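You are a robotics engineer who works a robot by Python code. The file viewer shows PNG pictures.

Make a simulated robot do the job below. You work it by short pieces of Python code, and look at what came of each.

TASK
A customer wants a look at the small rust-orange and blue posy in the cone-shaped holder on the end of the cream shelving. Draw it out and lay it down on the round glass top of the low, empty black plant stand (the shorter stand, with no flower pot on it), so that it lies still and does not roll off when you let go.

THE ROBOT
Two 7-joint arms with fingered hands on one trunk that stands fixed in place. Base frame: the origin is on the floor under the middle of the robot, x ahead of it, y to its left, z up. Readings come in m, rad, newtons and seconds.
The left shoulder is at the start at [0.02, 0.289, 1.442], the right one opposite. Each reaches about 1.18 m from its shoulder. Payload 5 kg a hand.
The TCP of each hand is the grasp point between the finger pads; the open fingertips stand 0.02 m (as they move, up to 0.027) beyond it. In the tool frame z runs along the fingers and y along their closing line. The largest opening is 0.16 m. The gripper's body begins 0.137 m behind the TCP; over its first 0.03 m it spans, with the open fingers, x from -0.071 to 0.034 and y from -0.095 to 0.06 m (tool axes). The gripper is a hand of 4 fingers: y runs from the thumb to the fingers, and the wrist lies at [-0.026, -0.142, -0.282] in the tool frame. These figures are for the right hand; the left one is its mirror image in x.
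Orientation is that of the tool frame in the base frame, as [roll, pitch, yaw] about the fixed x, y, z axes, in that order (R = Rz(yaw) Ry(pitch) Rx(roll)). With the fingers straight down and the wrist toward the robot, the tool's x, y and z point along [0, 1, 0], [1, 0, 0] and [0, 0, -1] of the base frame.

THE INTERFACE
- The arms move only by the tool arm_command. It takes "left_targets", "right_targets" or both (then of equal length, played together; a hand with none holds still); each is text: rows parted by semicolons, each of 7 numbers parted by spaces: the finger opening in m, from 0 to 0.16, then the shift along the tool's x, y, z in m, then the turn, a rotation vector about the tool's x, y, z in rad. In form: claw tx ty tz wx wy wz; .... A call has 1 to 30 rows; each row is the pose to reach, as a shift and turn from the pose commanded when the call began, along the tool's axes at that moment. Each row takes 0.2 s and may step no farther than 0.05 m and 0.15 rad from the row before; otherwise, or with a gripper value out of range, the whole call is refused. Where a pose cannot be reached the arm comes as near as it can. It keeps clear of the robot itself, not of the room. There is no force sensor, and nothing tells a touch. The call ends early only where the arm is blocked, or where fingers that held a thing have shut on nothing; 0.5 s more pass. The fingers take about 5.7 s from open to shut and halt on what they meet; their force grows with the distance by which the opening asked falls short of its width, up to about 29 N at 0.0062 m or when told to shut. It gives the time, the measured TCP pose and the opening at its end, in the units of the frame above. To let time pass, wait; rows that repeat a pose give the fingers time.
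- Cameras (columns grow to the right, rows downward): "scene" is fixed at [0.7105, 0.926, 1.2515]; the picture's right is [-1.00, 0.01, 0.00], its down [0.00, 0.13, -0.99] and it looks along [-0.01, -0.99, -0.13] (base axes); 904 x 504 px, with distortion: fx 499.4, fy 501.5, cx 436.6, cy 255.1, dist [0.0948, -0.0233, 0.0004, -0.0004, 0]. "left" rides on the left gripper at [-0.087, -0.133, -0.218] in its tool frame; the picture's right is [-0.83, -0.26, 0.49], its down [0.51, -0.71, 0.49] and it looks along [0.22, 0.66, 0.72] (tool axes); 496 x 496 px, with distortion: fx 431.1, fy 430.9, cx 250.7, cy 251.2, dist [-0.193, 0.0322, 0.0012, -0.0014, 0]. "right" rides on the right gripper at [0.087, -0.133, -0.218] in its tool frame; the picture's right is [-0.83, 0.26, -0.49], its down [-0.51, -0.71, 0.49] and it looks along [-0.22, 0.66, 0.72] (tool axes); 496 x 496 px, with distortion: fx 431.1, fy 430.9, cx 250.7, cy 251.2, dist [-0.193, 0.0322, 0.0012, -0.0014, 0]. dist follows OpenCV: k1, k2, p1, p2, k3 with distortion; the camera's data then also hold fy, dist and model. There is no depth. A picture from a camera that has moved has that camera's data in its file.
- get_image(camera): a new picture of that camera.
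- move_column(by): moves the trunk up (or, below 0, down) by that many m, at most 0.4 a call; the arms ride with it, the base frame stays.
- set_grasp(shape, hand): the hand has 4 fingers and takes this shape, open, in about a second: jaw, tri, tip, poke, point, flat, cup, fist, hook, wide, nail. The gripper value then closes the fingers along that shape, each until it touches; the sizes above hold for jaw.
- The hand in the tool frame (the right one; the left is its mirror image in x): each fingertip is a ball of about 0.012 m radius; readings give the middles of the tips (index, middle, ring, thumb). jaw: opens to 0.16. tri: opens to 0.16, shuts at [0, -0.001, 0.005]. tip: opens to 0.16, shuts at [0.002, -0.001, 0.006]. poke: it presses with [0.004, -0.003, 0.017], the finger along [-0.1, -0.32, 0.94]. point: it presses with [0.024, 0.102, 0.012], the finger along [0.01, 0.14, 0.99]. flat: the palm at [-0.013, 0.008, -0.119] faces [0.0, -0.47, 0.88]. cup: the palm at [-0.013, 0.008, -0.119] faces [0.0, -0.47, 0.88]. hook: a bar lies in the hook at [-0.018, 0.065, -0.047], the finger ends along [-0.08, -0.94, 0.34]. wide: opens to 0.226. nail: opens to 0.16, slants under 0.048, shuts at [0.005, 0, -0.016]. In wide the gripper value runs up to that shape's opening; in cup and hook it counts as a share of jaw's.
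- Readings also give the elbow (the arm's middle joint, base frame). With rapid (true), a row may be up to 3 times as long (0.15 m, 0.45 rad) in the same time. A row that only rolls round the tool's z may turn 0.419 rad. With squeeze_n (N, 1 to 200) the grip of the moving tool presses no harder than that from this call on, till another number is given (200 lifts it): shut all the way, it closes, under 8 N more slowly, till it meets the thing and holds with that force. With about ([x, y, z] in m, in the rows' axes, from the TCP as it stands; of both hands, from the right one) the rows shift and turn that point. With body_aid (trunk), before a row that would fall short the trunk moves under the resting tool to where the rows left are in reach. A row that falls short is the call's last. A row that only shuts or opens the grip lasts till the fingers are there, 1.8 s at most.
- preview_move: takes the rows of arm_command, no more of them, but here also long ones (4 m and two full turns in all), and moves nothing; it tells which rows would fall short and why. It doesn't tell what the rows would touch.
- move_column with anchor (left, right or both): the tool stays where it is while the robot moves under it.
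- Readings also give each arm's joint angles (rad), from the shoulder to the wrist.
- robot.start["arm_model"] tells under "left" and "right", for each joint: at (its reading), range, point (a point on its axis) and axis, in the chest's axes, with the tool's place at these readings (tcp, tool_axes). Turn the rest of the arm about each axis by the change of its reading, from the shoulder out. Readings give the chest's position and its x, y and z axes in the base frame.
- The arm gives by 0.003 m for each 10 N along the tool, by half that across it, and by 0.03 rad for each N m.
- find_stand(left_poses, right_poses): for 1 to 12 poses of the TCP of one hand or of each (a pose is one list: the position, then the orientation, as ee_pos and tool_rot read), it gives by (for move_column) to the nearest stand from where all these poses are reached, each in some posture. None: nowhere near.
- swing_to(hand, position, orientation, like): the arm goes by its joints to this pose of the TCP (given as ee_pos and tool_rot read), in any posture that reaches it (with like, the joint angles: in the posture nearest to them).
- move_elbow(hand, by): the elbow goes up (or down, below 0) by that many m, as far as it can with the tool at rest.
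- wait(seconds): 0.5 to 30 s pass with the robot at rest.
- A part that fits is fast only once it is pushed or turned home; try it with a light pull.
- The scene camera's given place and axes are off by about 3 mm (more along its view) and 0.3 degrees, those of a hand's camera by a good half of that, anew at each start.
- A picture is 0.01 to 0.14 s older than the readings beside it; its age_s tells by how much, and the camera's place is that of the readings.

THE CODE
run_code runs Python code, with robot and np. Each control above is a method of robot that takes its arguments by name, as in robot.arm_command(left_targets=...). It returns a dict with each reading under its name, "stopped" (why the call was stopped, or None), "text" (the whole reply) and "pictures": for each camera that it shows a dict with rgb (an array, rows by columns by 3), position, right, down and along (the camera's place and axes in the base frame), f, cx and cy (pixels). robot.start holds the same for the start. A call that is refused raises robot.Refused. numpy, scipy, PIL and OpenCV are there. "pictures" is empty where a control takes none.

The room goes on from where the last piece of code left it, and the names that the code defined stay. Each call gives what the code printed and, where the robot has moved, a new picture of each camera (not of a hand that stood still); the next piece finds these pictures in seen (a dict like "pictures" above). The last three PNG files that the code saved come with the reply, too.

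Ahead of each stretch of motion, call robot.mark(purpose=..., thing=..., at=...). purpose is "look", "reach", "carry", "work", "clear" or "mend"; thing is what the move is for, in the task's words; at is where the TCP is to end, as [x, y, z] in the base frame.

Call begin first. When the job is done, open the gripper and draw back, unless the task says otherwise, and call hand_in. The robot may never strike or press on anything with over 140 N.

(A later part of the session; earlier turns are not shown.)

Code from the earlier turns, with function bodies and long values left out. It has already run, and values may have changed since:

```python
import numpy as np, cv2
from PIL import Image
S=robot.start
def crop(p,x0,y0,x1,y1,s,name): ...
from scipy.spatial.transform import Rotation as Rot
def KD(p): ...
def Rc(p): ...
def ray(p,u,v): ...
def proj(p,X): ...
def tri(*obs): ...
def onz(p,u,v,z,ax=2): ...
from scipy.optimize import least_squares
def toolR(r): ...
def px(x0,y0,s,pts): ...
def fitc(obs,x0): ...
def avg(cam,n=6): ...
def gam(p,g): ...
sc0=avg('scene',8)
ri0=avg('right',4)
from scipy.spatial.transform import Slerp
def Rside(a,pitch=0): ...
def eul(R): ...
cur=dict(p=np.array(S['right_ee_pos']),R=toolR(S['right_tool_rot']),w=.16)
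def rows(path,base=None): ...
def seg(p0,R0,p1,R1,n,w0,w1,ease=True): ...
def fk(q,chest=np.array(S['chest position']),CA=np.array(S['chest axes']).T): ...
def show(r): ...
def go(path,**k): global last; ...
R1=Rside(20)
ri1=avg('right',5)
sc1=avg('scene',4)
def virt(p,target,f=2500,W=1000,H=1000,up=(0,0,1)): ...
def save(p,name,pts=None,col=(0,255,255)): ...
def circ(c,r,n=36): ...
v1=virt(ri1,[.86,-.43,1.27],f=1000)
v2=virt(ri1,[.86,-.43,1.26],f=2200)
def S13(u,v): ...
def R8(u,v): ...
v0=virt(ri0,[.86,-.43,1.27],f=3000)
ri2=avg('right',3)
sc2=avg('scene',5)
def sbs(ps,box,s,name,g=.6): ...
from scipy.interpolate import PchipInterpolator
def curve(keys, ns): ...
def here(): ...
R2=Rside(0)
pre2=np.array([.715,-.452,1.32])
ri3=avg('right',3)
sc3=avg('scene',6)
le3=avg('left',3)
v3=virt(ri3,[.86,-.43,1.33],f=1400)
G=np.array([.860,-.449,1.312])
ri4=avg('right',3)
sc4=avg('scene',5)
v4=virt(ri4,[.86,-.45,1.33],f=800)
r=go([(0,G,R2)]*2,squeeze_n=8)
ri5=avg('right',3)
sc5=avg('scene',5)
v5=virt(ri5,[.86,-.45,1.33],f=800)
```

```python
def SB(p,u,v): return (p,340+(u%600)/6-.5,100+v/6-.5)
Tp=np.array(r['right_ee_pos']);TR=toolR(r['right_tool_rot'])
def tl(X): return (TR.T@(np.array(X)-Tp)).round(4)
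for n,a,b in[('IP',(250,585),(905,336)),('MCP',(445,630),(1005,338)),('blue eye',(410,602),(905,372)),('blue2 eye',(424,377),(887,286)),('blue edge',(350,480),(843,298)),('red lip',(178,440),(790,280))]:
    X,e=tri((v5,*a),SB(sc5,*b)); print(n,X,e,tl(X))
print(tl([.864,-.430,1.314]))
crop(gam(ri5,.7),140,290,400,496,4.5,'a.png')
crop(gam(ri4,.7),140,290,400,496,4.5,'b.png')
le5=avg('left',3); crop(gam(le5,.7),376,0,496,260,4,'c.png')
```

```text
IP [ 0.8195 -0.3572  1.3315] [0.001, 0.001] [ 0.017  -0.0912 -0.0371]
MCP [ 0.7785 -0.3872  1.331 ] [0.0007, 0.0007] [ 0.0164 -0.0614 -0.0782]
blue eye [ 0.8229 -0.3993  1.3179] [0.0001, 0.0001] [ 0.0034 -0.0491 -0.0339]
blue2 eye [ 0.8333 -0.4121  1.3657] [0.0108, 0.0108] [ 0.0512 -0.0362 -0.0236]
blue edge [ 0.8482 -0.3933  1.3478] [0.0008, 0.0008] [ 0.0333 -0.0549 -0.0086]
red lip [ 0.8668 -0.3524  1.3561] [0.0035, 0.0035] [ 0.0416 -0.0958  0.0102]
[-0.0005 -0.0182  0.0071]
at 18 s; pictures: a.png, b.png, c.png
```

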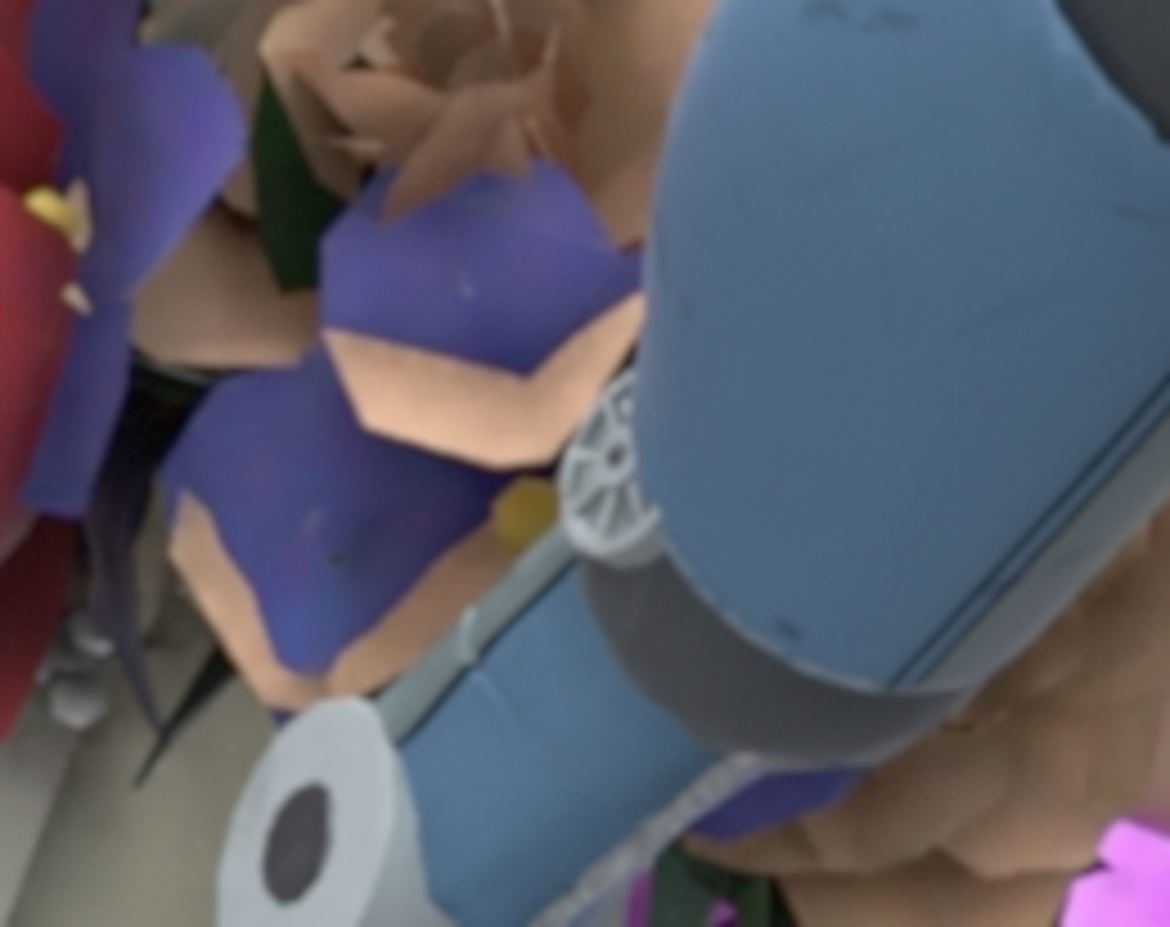

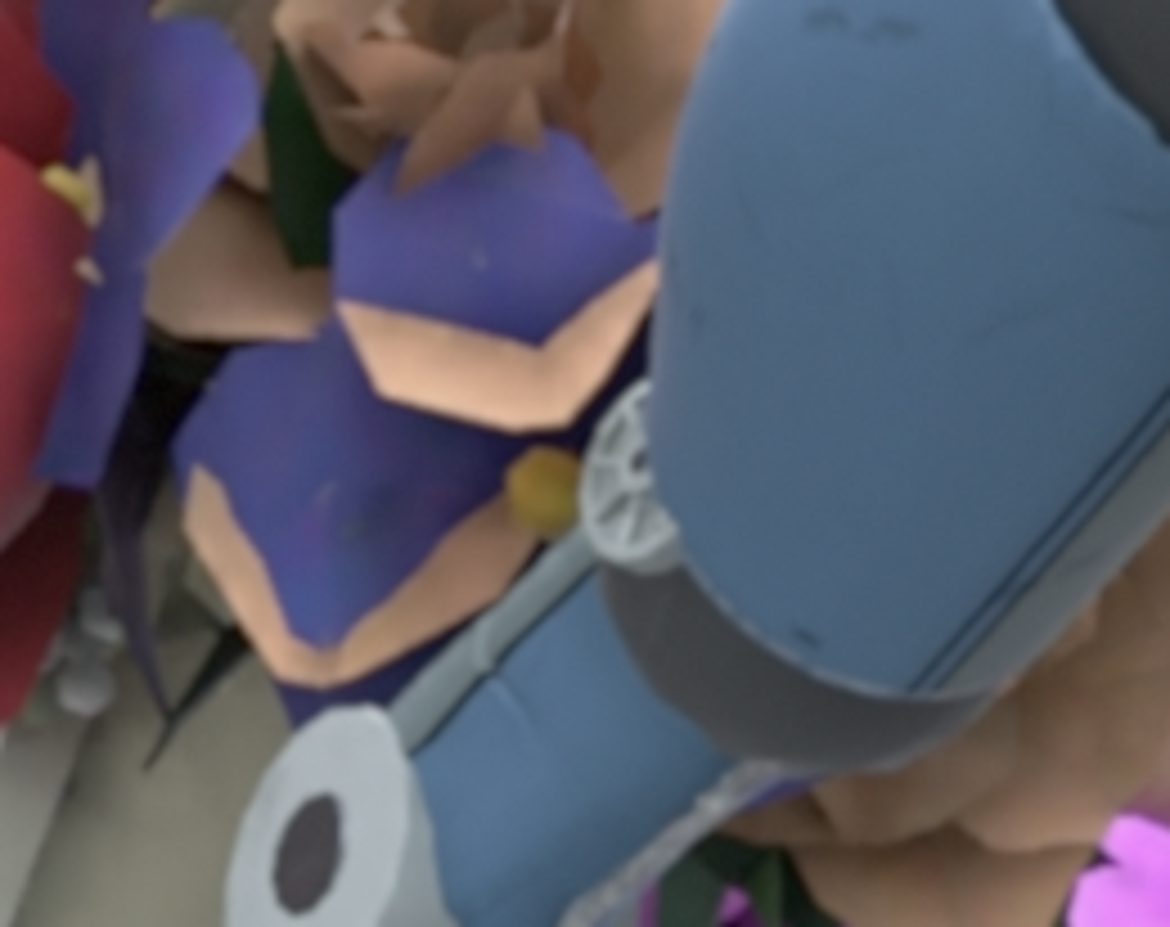

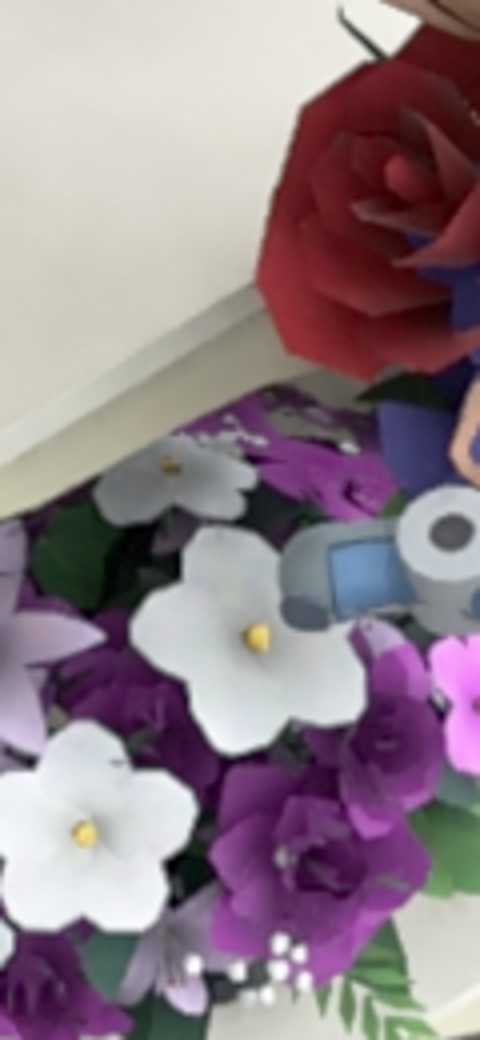

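```python
robot.mark(purpose='carry',thing='rust-orange and blue posy',at=[.858,-.450,1.455])
r=go(seg(G,R2,G+[-.002,-.001,.065],R2,7,0,0))
ri6=avg('right',3); sc6=avg('scene',5)
sbs([ri5,ri6],(0,150,440,496),1.6,'a.png',.8)
sbs([sc5,sc6],(340,70,440,250),5,'b.png')
def flow(a,b,box=(20,180,270,450)):
    A=cv2.cvtColor(gam(a,.7)['rgb'].astype(np.uint8),cv2.COLOR_RGB2GRAY);B=cv2.cvtColor(gam(b,.7)['rgb'].astype(np.uint8),cv2.COLOR_RGB2GRAY)
    p=np.array([[80,298],[152,338],[240,375],[195,430],[235,300],[100,360],[269,243]],np.float32)[:,None]
    q,s,e=cv2.calcOpticalFlowPyrLK(A,B,p,None,winSize=(31,31),maxLevel=2)
    return (q-p)[:,0].round(1).tolist()
print(flow(ri5,ri6))
```

```text
time_s: 19.4
left_ee_pos: [0.6641, -0.0923, 1.4614]
left_tool_rot: [-3.14, -0.001, 1.572]
left_width: 0.1595
left_shape: jaw
left_fingertips: [[-0.011, 0.0909, 0.0049], [0.0189, 0.0917, 0.0059], [0.0478, 0.093, -0.0002], [0.0001, -0.0936, 0.0027]]
left_joint angles: [2.431, 0.113, 1.178, 1.508, 1.815, 1.223, -1.831]
left_elbow: [0.322, 0.3093, 1.7776]
right_ee_pos: [0.8562, -0.448, 1.3778]
right_tool_rot: [-2.515, -1.566, -0.626]
right_width: 0.1694
right_shape: wide
right_fingertips: [[0.0097, 0.0794, 0.0073], [-0.0189, 0.0693, 0.007], [-0.0477, 0.0764, 0.0002], [0.0001, -0.1163, -0.0097]]
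right_joint angles: [2.297, 0.325, 0.229, 1.92, 0.517, 1.428, 1.047]
right_elbow: [0.3616, -0.4238, 1.6994]
right joints allow a turn about the tool's z of: [2.967, -5.061]
trunk travel left (down, up): [-0.444, 0.246]
chest position: [0.0109, -0.0037, 1.4413]
chest axes: [[1.0, 0.0, -0.0079], [0.0, 1.0, 0.0022], [0.0079, -0.0022, 1.0]]
stopped in row 7 (right hand): the held thing left the tool; the commanded pose is now the measured one
{'stopped': 'stopped in row 7 (right hand): the held thing left the tool; the commanded pose is now the measured one', 'time_s': 19.4, 'left_ee_pos': [0.6641, -0.0923, 1.4614], 'right_ee_pos': [0.8562, -0.448, 1.3778], 'right_tool_rot': [-2.515, -1.566, -0.626], 'right_width': 0.1694, 'right_shape': 'wide', 'right_fingertips': [[0.0097, 0.0794, 0.0073], [-0.0189, 0.0693, 0.007], [-0.0477, 0.0764, 0.0002], [0.0001, -0.1163, -0.0097]], 'right_joint angles': [2.297, 0.325, 0.229, 1.92, 0.517, 1.428, 1.047], 'right_elbow': [0.3616, -0.4238, 1.6994], "right joints allow a turn about the tool's z of": [2.967, -5.061], 'chest position': [0.0109, -0.0037, 1.4413]}
err [-0.0018  0.002   0.0008] [ 0.001 -0.004  0.003]
[[35.599998474121094, 20.799999237060547], [-5.699999809265137, 1.899999976158142], [-21.200000762939453, -2.200000047683716], [18.899999618530273, 34.099998474121094], [-145.1999969482422, 11.100000381469727], [82.4000015258789, 55.900001525878906], [-0.4000000059604645, -4.199999809265137]]
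at 22 s; pictures: scene, right, a.png, b.png
```

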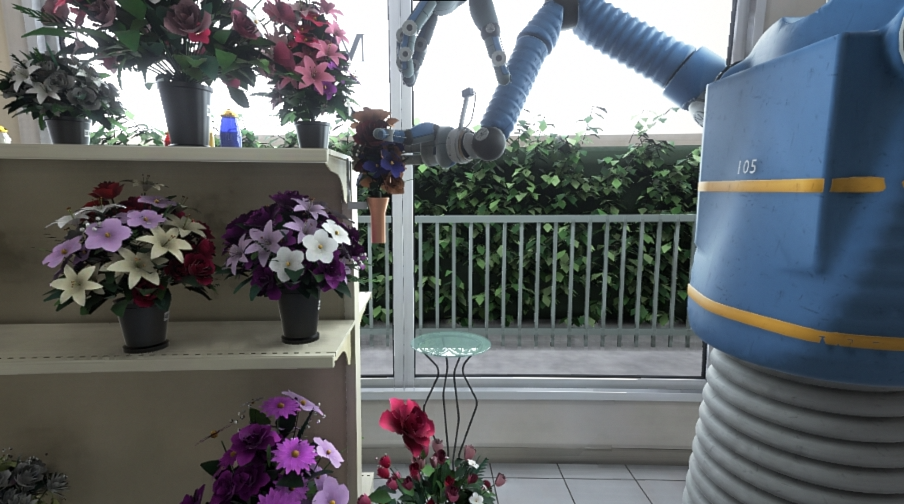

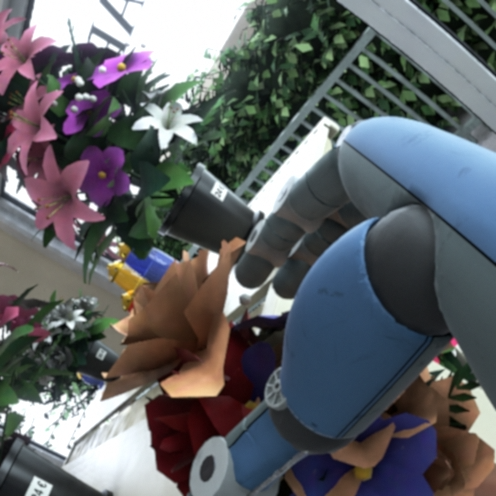

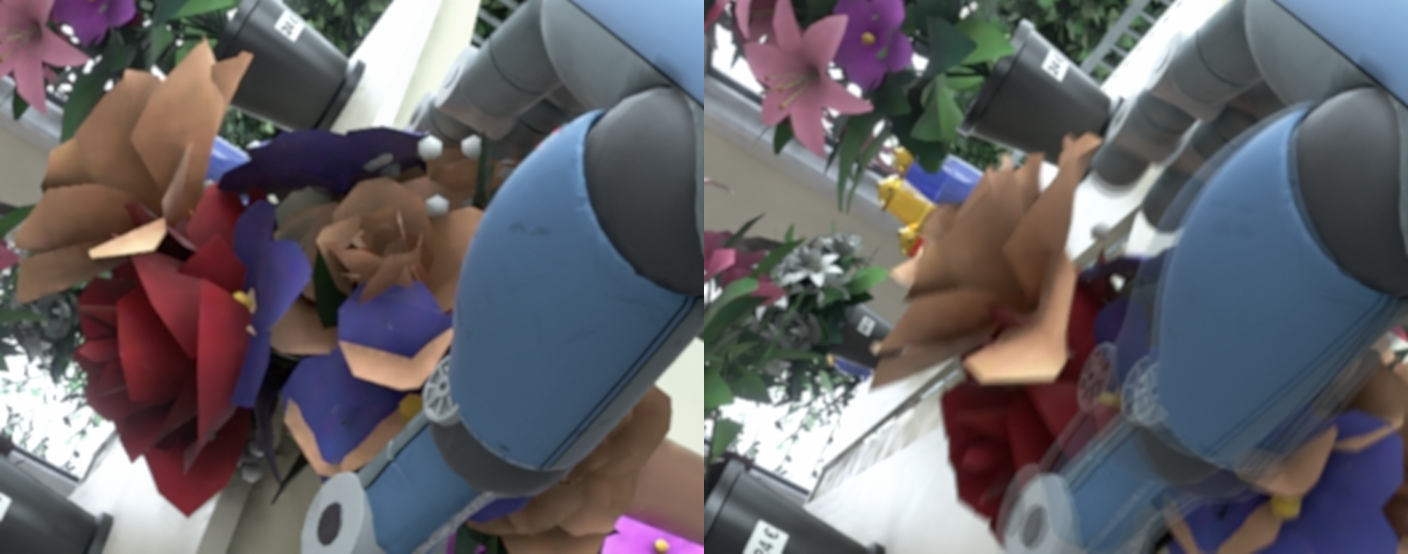

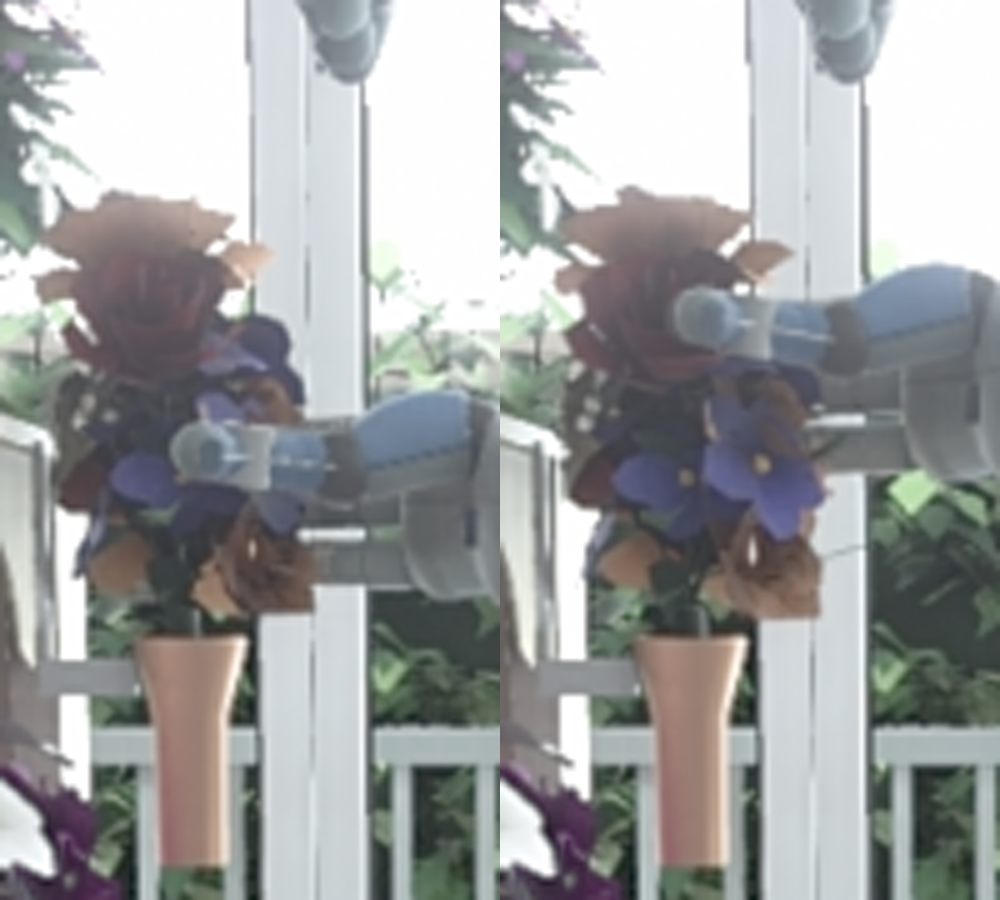

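```python
g=robot.get_image(camera='right'); print(g['text']); print(g.keys())
ri7=avg('right',3); sc7=avg('scene',5); le7=avg('left',3)
print(robot.preview_move(right_targets='0 0 0 0 0 0 0')['text'])
v7=virt(ri7,[.86,-.45,1.36],f=800); save(gam(v7,.7),'a.png')
sbs([sc1,sc7],(340,90,440,250),6,'b.png')
crop(gam(le7,.7),336,0,496,200,5,'c.png')
```

```text
taken
dict_keys(['stopped', 'text', 'taken', 'pictures'])
every row is in reach
right fingertips at the last pose, as now bent (base frame): [[0.864, -0.503, 1.389], [0.864, -0.512, 1.359], [0.857, -0.521, 1.329], [0.844, -0.334, 1.379]]
at 22 s; pictures: scene, a.png, b.png, c.png
```

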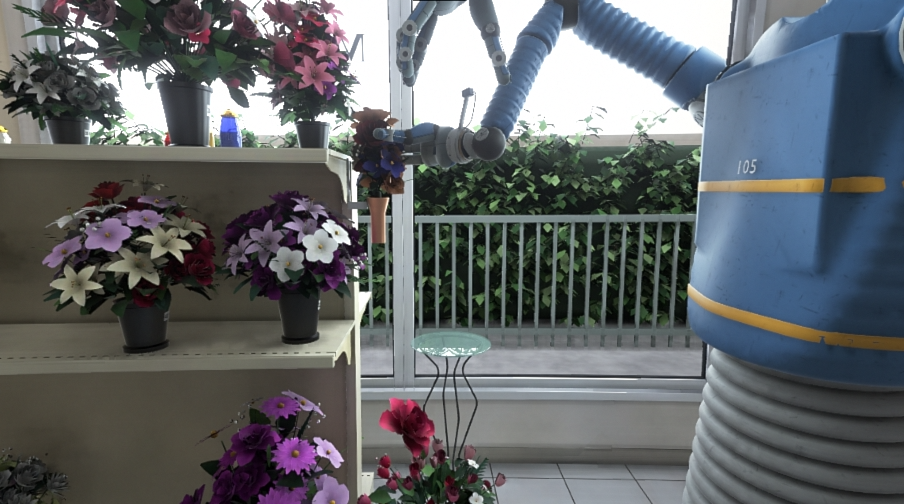

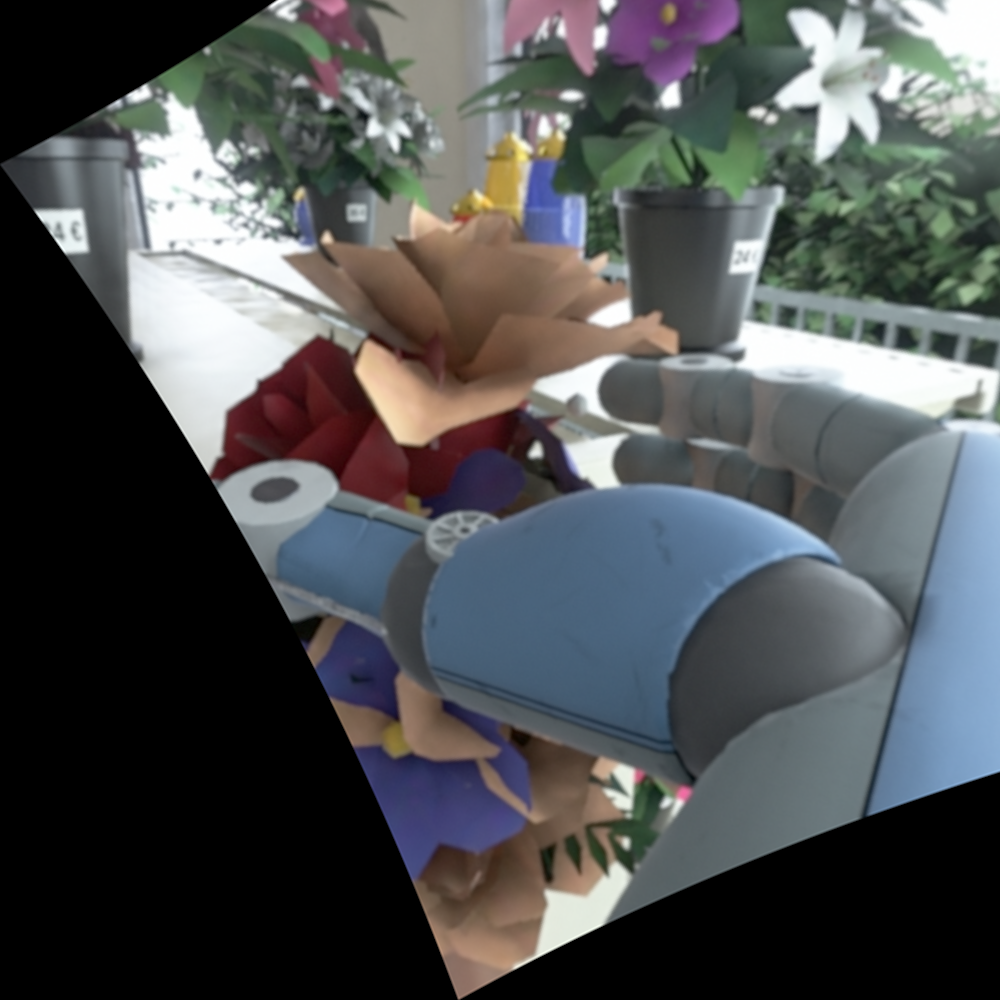

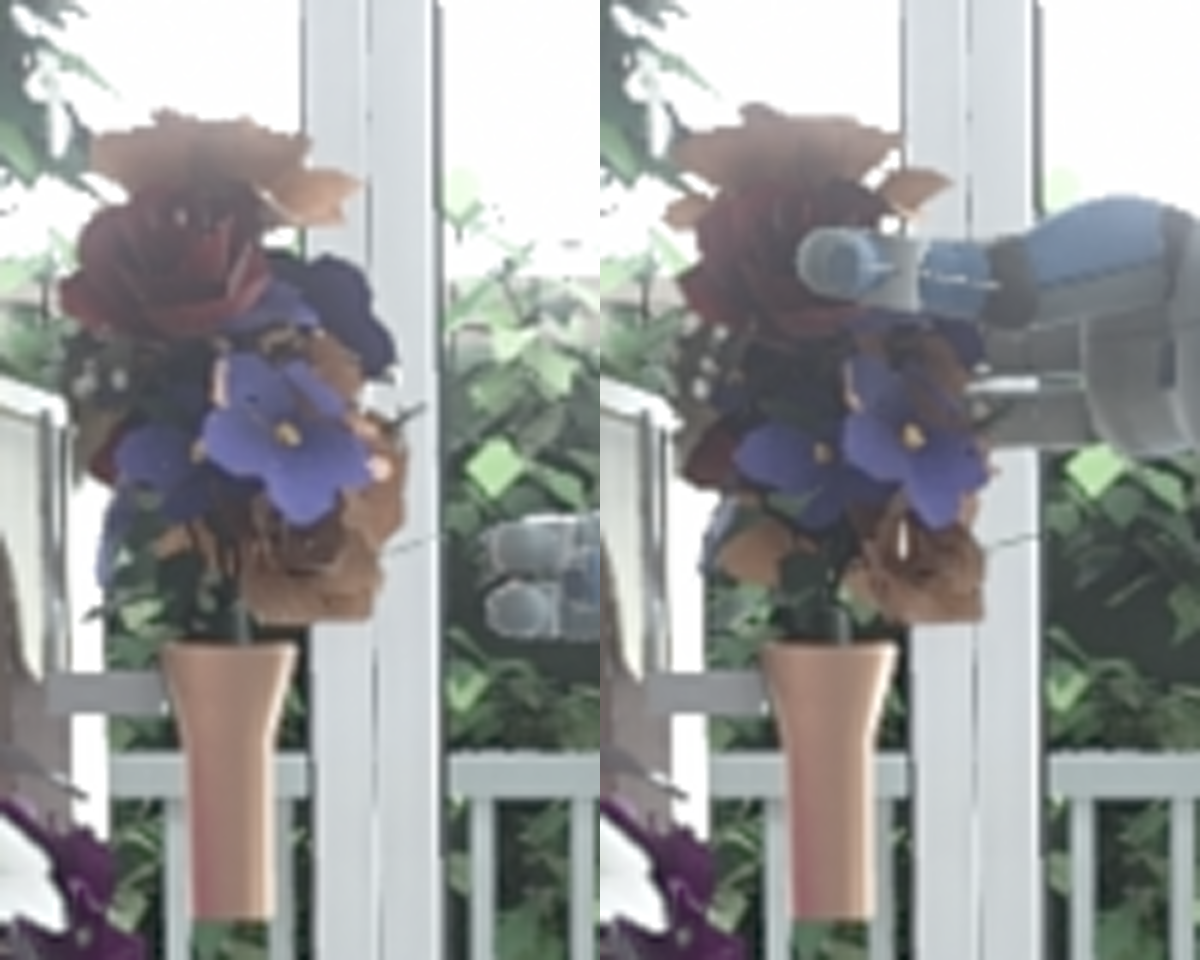

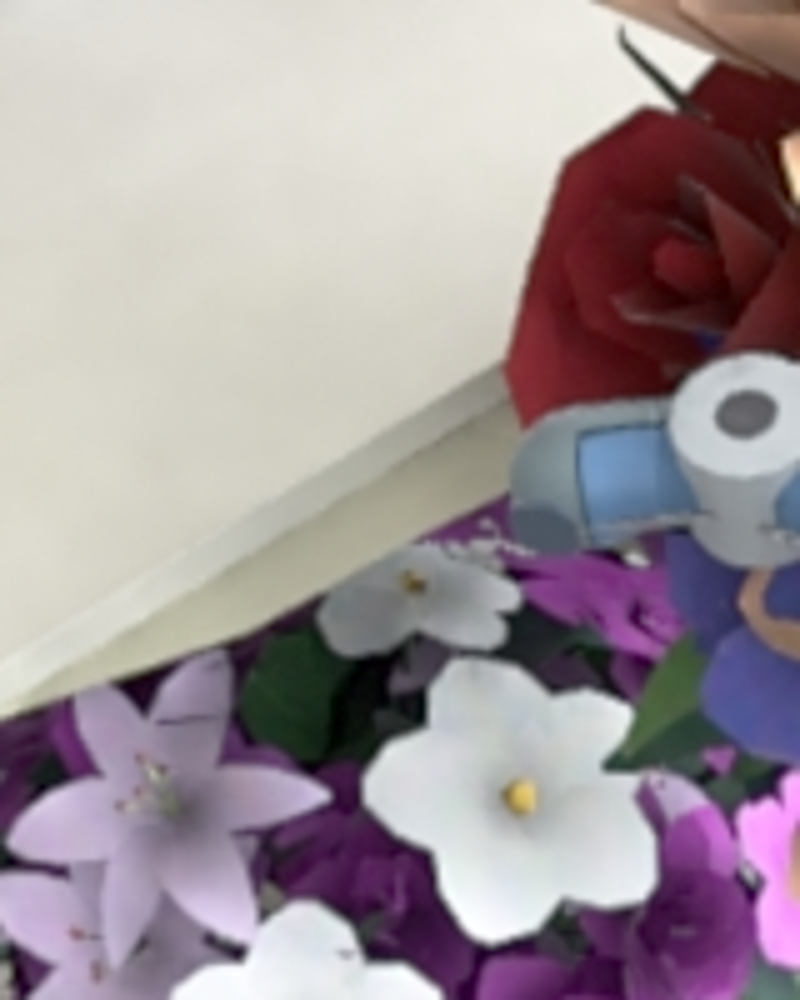

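```python
v2b=virt(ri2,[.86,-.43,1.27],f=1100)
def SB7(u,v): return (sc7,340+(u%600)/6-.5,90+v/6-.5)
OB={'E1':[(0,S13(625,357)),(0,(v2,228,216)),(3,SB(sc3,927,373)),(3,(v3,438,609)),(5,(v5,410,602)),(7,SB7(912,435)),(7,(v7,397,738)),(2,SB(sc2,930,375)),(2,(v2b,382,361)),(4,(v4,420,603))],
'E2':[(0,SB(sc1,198,393)),(3,SB(sc3,837,392)),(7,SB7(822,452)),(2,SB(sc2,840,392))],
'W1':[(0,(v2,733,242)),(0,R8(625,607)),(3,(v3,800,597)),(2,(v2b,772,348))],
'W2':[(0,(v2,713,132)),(0,R8(642,543)),(3,(v3,800,537)),(2,(v2b,768,281)),(4,(v4,718,523)),(5,(v5,711,522))],
'W3':[(0,(v2,652,35)),(3,(v3,765,485)),(2,(v2b,724,216)),(4,(v4,694,479)),(5,(v5,684,480))],
'W4':[(0,(v2,607,115)),(3,(v3,703,527)),(2,(v2b,664,278)),(4,(v4,636,518)),(5,(v5,627,519))],
'E3':[(0,(v1,447,236)),(3,(v3,476,352)),(2,(v2b,428,110)),(4,(v4,437,376)),(5,(v5,424,376)),(0,(v0,375,140))],
'RL':[(3,(v3,208,418)),(4,(v4,185,437)),(5,(v5,178,440)),(2,(v2b,178,205))],
'TL':[(3,(v3,347,82)),(4,(v4,297,137)),(5,(v5,289,138)),(7,(v7,285,257))],
'TR':[(3,(v3,800,195)),(4,(v4,691,238)),(5,(v5,683,236)),(7,(v7,678,352))],
'TF':[(3,(v3,435,150)),(4,(v4,397,185)),(5,(v5,383,187)),(7,(v7,366,340))],
'B1':[(0,SB(sc1,120,320)),(3,SB(sc3,756,320)),(4,SB(sc4,135,320))][:1]+[(7,SB7(742,378))],
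'M1':[(3,SB(sc3,901,287)),(4,SB(sc4,287,286)),(5,SB(sc5,887,286))]}
del OB['B1']
pv=np.array([.8606,-.4328,1.145]); ids=[0,2,3,4,5,7]; nm=list(OB)
def PR(q): return Rot.from_rotvec([-q[2],q[1],0]).as_matrix()@Rot.from_rotvec([0,0,q[0]]).as_matrix()
def W(q,X): return pv+(np.atleast_2d(X)-[0,0,1.145])@PR(q).T
def un(x): return {0:np.zeros(3),**{k:x[3*i:3*i+3] for i,k in enumerate(ids[1:])}},{n:x[15+3*i:18+3*i] for i,n in enumerate(nm)}
def f(x):
    Q,L=un(x); e=[]
    for n in nm:
        for k,(p,u,v) in OB[n]:
            o,d=RAY[(n,k,u,v)]; X=W(Q[k],L[n])[0]-o; e+=list(X-d*(d@X))
        e+=list(.003*(L[n]-[0,0,1.33]))
    for k in ids: e+=list(.01*Q[k][1:])
    return e
RAY={(n,k,u,v):ray(p,u,v) for n in nm for k,(p,u,v) in OB[n]}
x0=np.r_[np.tile([.35,0,0],5),np.tile([-.03,0,1.33],len(nm))]
s=least_squares(f,x0,loss='soft_l1',f_scale=.002); Q,L=un(s.x)
print({k:np.degrees(q).round(1).tolist() for k,q in Q.items()}); print({n:l.round(3).tolist() for n,l in L.items()}); print(np.abs(s.fun).max(),s.fun.std())
def B(q,X): return (np.atleast_2d(X)-pv)@PR(q)+[0,0,1.145]
tips={2:np.array([0.8009,-0.4685,1.2505])+np.array([[0.0172,0.0482,0.0068],[-0.0153,0.0485,0.0068],[-0.0028,-0.0351,0.0044]])@toolR([2.998,-1.569,0.432]).T,
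5:Tp+np.array([[0.0111,0.0859,0.0072],[-0.0188,0.0828,0.0063],[-0.0495,0.0852,0.0002],[0,-.091,-.037],[0,-.061,-.078]])@TR.T,
7:np.array([[0.864,-0.503,1.389],[0.864,-0.512,1.359],[0.857,-0.521,1.329],[0.844,-0.334,1.379],tri((v7,272,490),SB7(897,242))[0]-[0,0,.016]])}
for k in tips: print(k,B(Q[k],tips[k]).round(3).tolist())
save(gam(virt(ri0,[.86,-.44,1.35],f=2300),.9),'a.png')
```

```text
{0: [0.0, 0.0, 0.0], 2: [27.5, 0.9, 2.2], 3: [21.2, -0.0, -0.1], 4: [19.8, 2.1, -1.2], 5: [18.3, 2.3, -0.6], 7: [13.8, 0.0, 1.2]}
{'E1': [-0.032, 0.049, 1.316], 'E2': [0.007, 0.044, 1.309], 'W1': [-0.079, -0.03, 1.314], 'W2': [-0.082, -0.026, 1.33], 'W3': [-0.076, -0.019, 1.344], 'W4': [-0.061, -0.014, 1.331], 'E3': [-0.016, 0.024, 1.374], 'RL': [0.041, 0.071, 1.356], 'TL': [0.036, 0.028, 1.443], 'TR': [-0.056, -0.051, 1.414], 'TF': [-0.011, 0.033, 1.424], 'M1': [-0.043, -0.03, 1.36]}
0.0032608165069375854 0.0005803699802105846
2 [[-0.076, -0.056, 1.264], [-0.075, -0.055, 1.231], [-0.062, 0.027, 1.247]]
5 [[-0.034, -0.093, 1.327], [-0.033, -0.091, 1.297], [-0.039, -0.092, 1.266], [-0.021, 0.088, 1.312], [-0.069, 0.072, 1.311]]
7 [[-0.015, -0.074, 1.387], [-0.017, -0.082, 1.357], [-0.026, -0.089, 1.327], [0.006, 0.095, 1.381], [-0.022, 0.072, 1.379]]
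at 22 s; pictures: a.png
```

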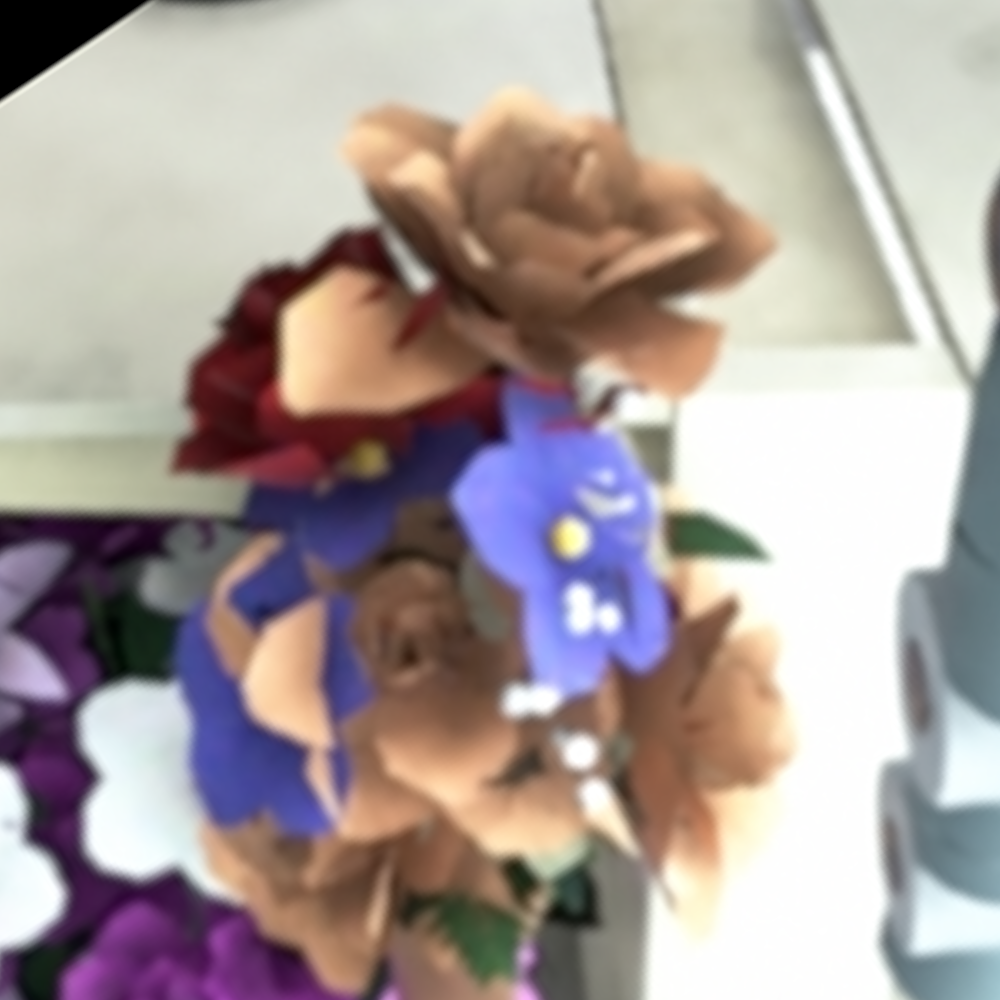

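```python
def cropmark(p,box,s,name,pts,rad=None,g=.7):
    im=cv2.resize(gam(p,g)['rgb'][box[1]:box[3],box[0]:box[2]],None,fx=s,fy=s,interpolation=cv2.INTER_CUBIC).clip(0,255).astype(np.uint8)
    for X,(u,v) in zip(pts,proj(p,pts)):
        c=(int(round((u+.5-box[0])*s)),int(round((v+.5-box[1])*s)))
        cv2.circle(im,c,2,(255,0,0),-1)
        if rad: cv2.circle(im,c,int(rad*p['f']*s/((np.array(X)-p['position'])@p['along'])),(255,0,0),1)
    Image.fromarray(im).save(name)
T0=np.vstack([np.array(S[h+'_ee_pos'])+np.array(S[h+'_fingertips'])@toolR(S[h+'_tool_rot']).T for h in('left','right')])
cropmark(sc0,(390,55,570,125),8,'a.png',T0,.012)
T1=np.array([0.7081,-0.4838,1.2518])+np.array([[0.0151,0.0473,0.0071],[-0.0146,0.0475,0.0067],[-0.045,-0.012,-0.0866],[-0.0003,-0.0486,0.0048]])@toolR([-1.274,-1.57,-1.523]).T
cropmark(sc1,(360,160,480,220),11,'b.png',T1,.012)
cropmark(ri1,(170,230,330,450),5,'c.png',T1,.012)
```

```text
at 22 s; pictures: a.png, b.png, c.png
```

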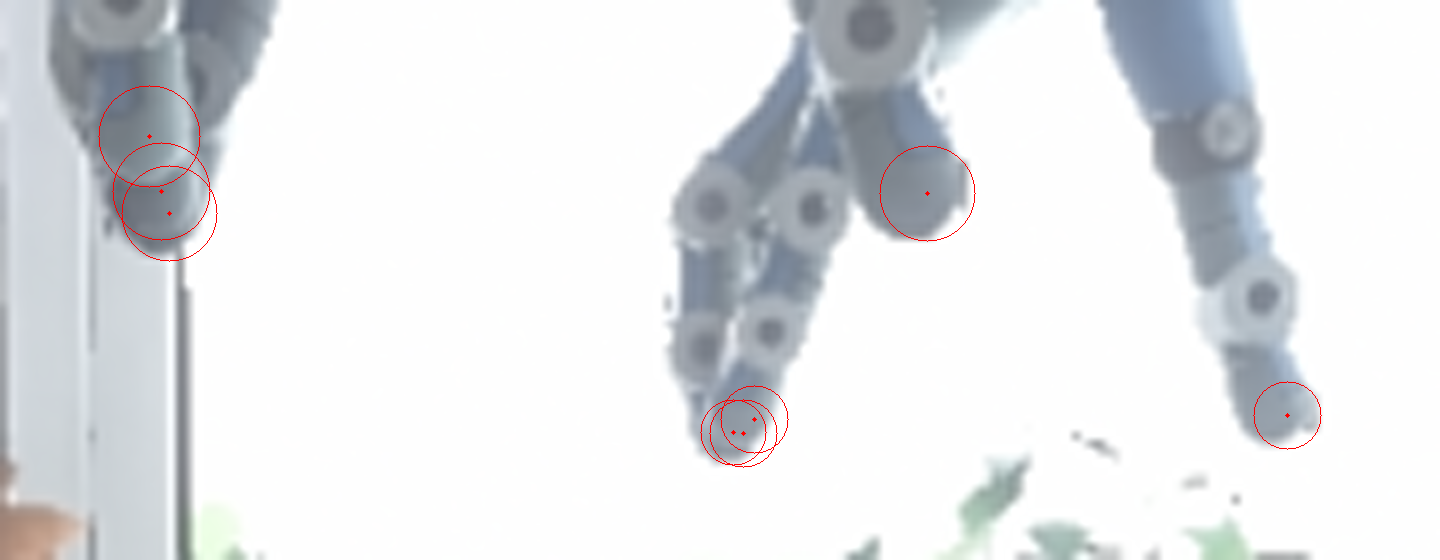

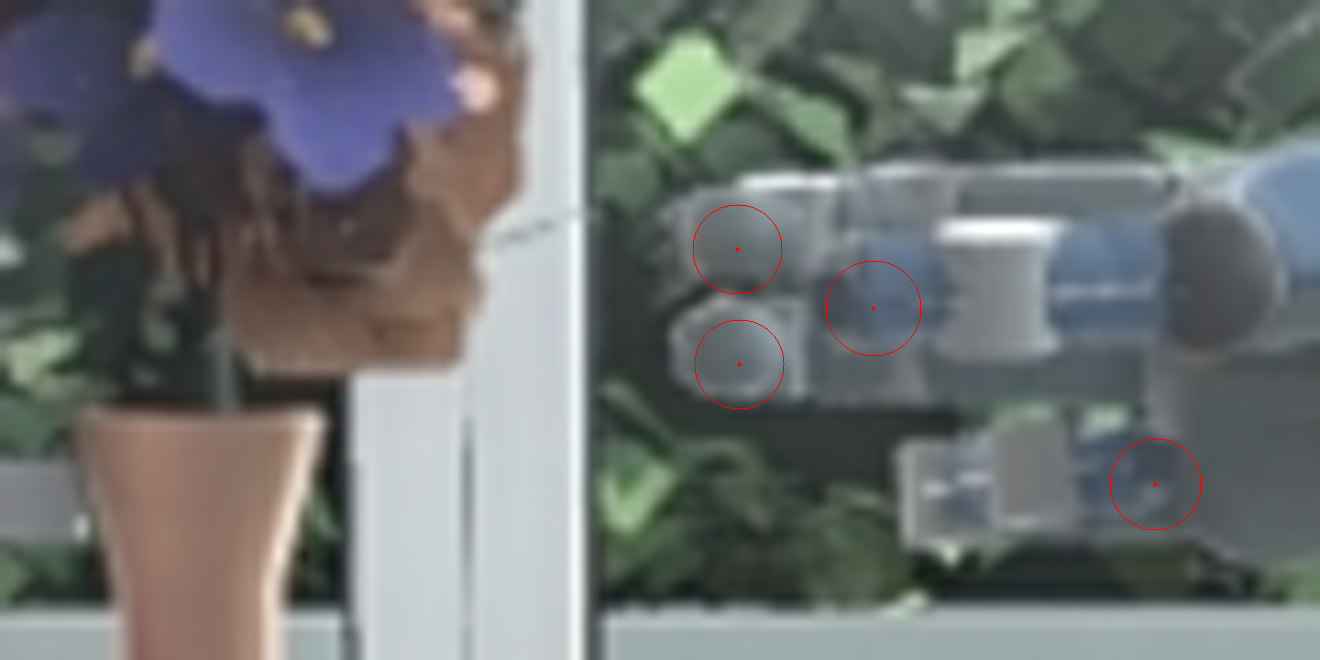

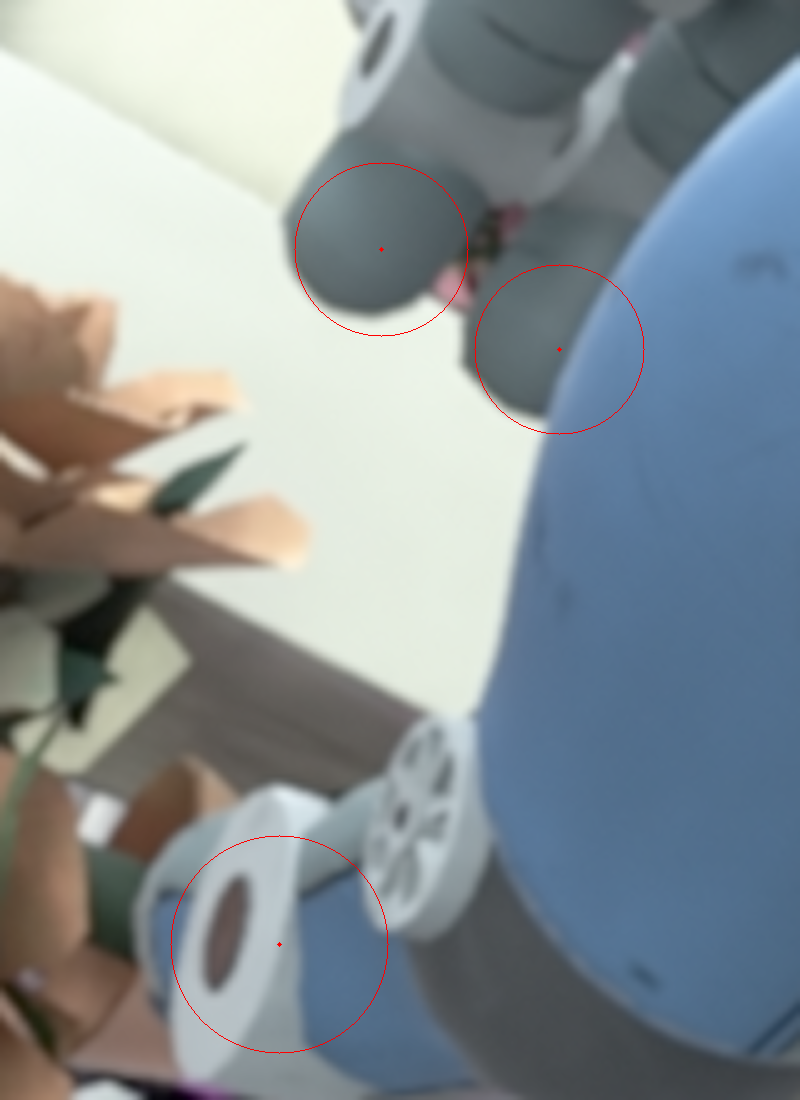

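```python
cur.update(p=np.array(last['right_ee_pos']),R=toolR(last['right_tool_rot']),w=.215)
R3=Rside(0,6)@Rot.from_rotvec([0,0,np.radians(8)]).as_matrix()
pre3=np.array([.735,-.434,1.197]); U=np.array([.857,-.4345,1.206])
robot.mark(purpose='mend',thing='rust-orange and blue posy',at=U.tolist())
path=[here()]+curve([here(),(.215,np.array([.765,-.445,1.365]),R2),(.19,np.array([.725,-.44,1.29]),Slerp([0,1],Rot.from_matrix([R2,R3]))(.5).as_matrix()),(.165,pre3,R3)],[5,3,4])
r=go(path)
r=robot.set_grasp(shape='tri',hand='right'); show(r)
ri8=avg('right',3); sc8=avg('scene',4)
AX=np.array([.857,-.4315,1.2215])
v8=virt(ri8,[.86,-.44,1.25],f=1400); save(gam(v8,.6),'a.png',circ(AX,.03))
sbs([sc7,sc8],(340,90,440,250),6,'b.png')
```

```text
{'stopped': None, 'time_s': 26.1, 'left_ee_pos': [0.6642, -0.0924, 1.4614], 'right_ee_pos': [0.736, -0.4328, 1.1986], 'right_tool_rot': [-0.871, -1.396, -2.267], 'right_width': 0.1679, 'right_shape': 'wide', 'right_fingertips': [[0.0111, 0.0944, 0.0025], [-0.019, 0.0948, 0.0049], [-0.0477, 0.0961, -0.0015], [0.0001, -0.0951, 0.0014]], 'right_joint angles': [1.913, 0.347, 0.264, 2.044, 0.384, 1.845, 1.461], 'right_elbow': [0.4298, -0.4318, 1.5516], "right joints allow a turn about the tool's z of": [2.269, -3.491], 'chest position': [0.0119, -0.0036, 1.4407]}
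err [0.001  0.0012 0.0016] [-0.003  0.008 -0.006]
{'stopped': None, 'time_s': 27.0, 'left_ee_pos': [0.6638, -0.0922, 1.4616], 'right_ee_pos': [0.7356, -0.4327, 1.1988], 'right_tool_rot': [-0.907, -1.398, -2.228], 'right_width': 0.1497, 'right_shape': 'tri', 'right_fingertips': [[0.0155, 0.0919, 0.0049], [-0.0154, 0.0921, 0.0061], [-0.0447, -0.0118, -0.0806], [0.0006, -0.093, 0.0039]], 'right_joint angles': [1.918, 0.349, 0.262, 2.047, 0.384, 1.836, 1.456], 'right_elbow': [0.4293, -0.4369, 1.555], 'chest position': [0.0107, -0.003, 1.4408]}
at 29 s; pictures: scene, right, a.png, b.png
```

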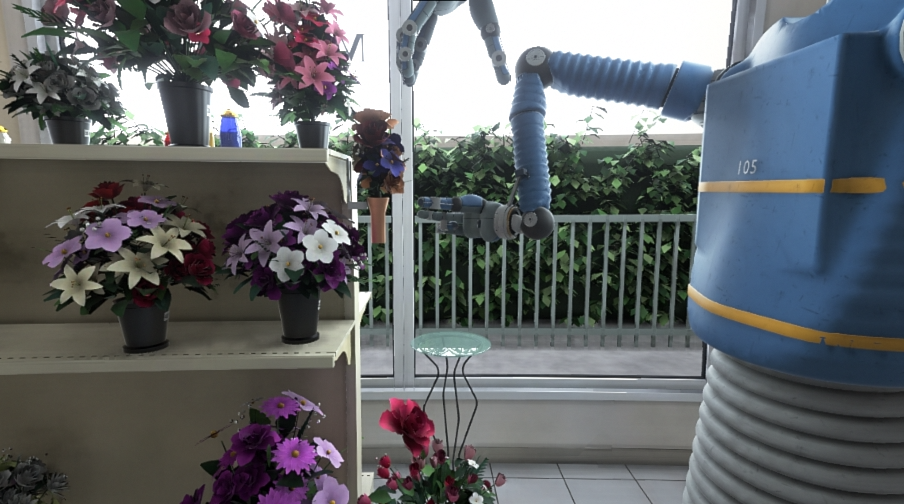

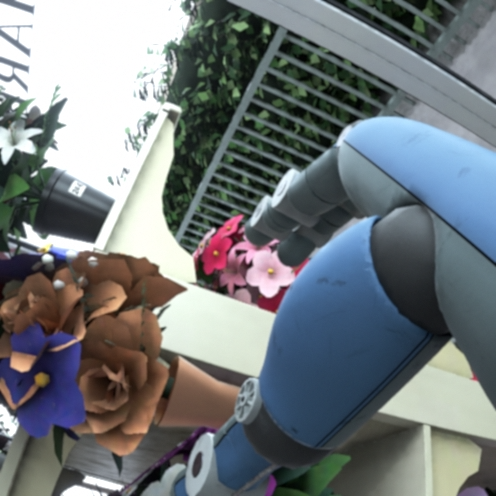

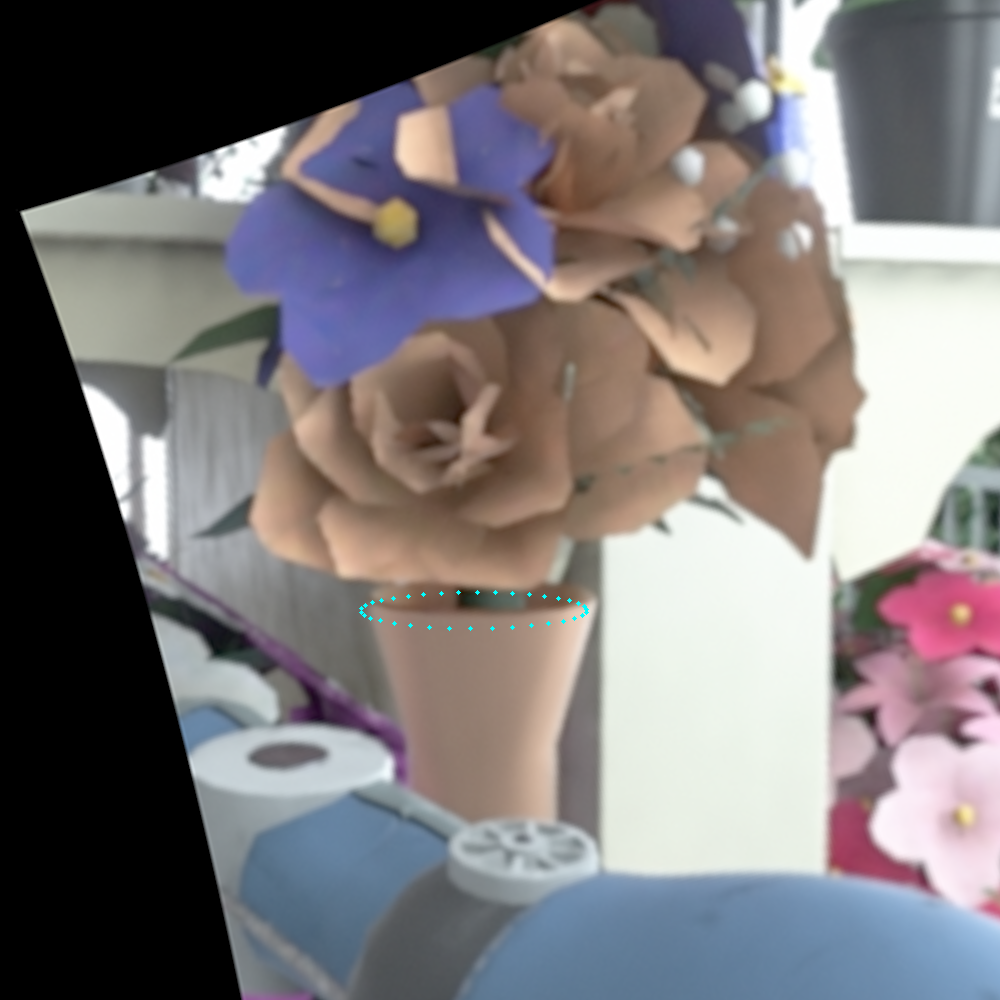

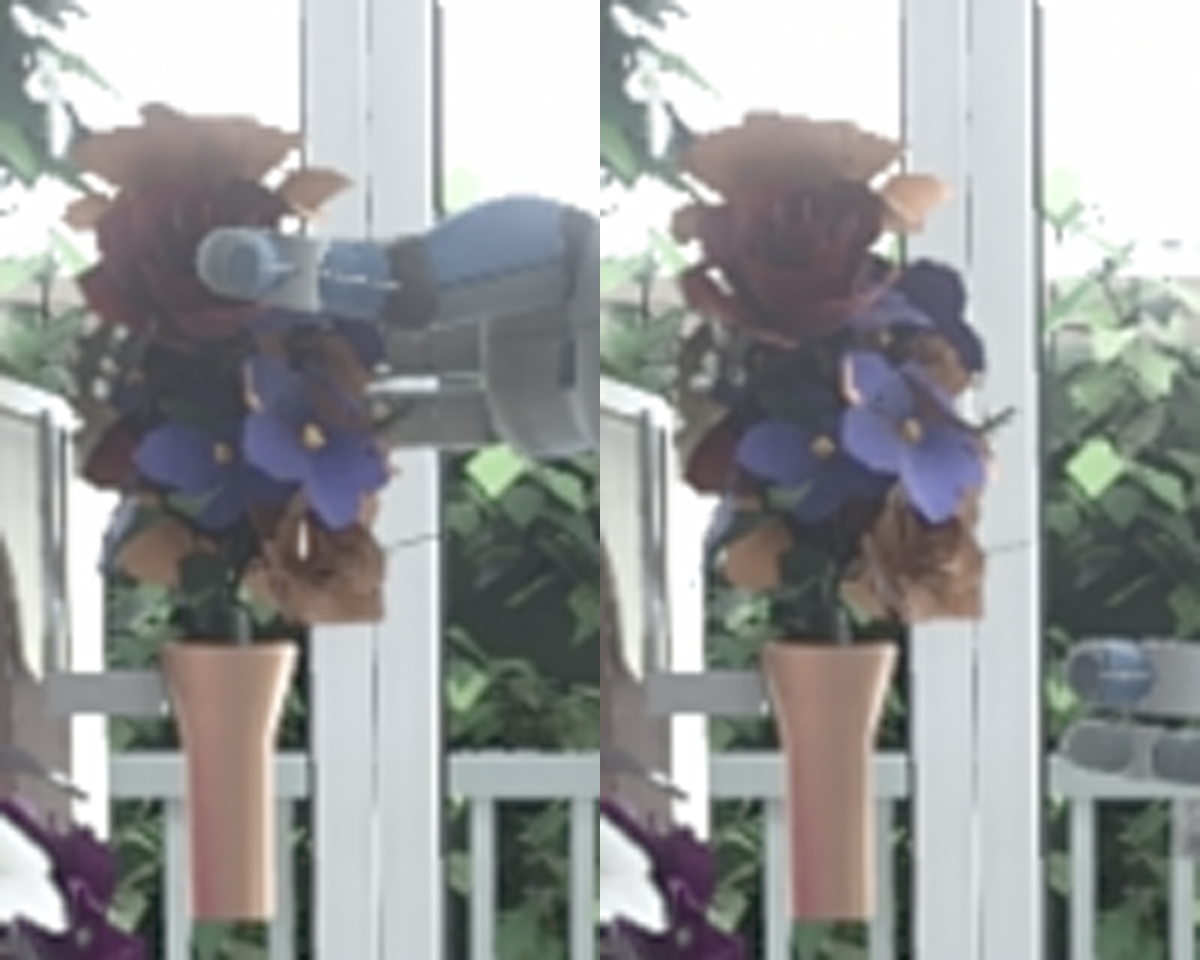

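```python
robot.mark(purpose='reach',thing='rust-orange and blue posy',at=U.tolist())
r=go(seg(cur['p'],R3,U,R3,15,.072,.072))
def tipsW(r): return (np.array(r['right_ee_pos'])+np.array(r['right_fingertips'])@toolR(r['right_tool_rot']).T).round(4)
print(tipsW(r))
ri9=avg('right',2); sc9=avg('scene',4)
v9=virt(ri9,[.86,-.44,1.25],f=1000); save(gam(v9,.6),'a.png',circ(AX,.03))
sbs([sc8,sc9],(340,90,440,250),6,'b.png')
```

```text
{'stopped': None, 'time_s': 33.2, 'left_ee_pos': [0.6641, -0.0924, 1.4614], 'right_ee_pos': [0.8583, -0.4339, 1.2074], 'right_tool_rot': [-0.904, -1.398, -2.232], 'right_width': 0.0722, 'right_shape': 'tri', 'right_fingertips': [[0.015, 0.0482, 0.0057], [-0.0152, 0.0489, 0.0054], [-0.0449, -0.0112, -0.0866], [0.0004, -0.0497, 0.0051]], 'right_joint angles': [1.895, 0.304, 0.302, 1.733, 0.412, 1.587, 1.33], 'right_elbow': [0.4373, -0.4104, 1.5471], "right joints allow a turn about the tool's z of": [6.109, -4.189], 'chest position': [0.0121, -0.0024, 1.4406]}
err [0.0013 0.0006 0.0014] [-0.001  0.002 -0.004]
[[ 0.863  -0.4837  1.2163]
 [ 0.8659 -0.4803  1.1864]
 [ 0.7768 -0.4166  1.1555]
 [ 0.8627 -0.3847  1.2151]]
at 33 s; pictures: scene, right, a.png, b.png
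```

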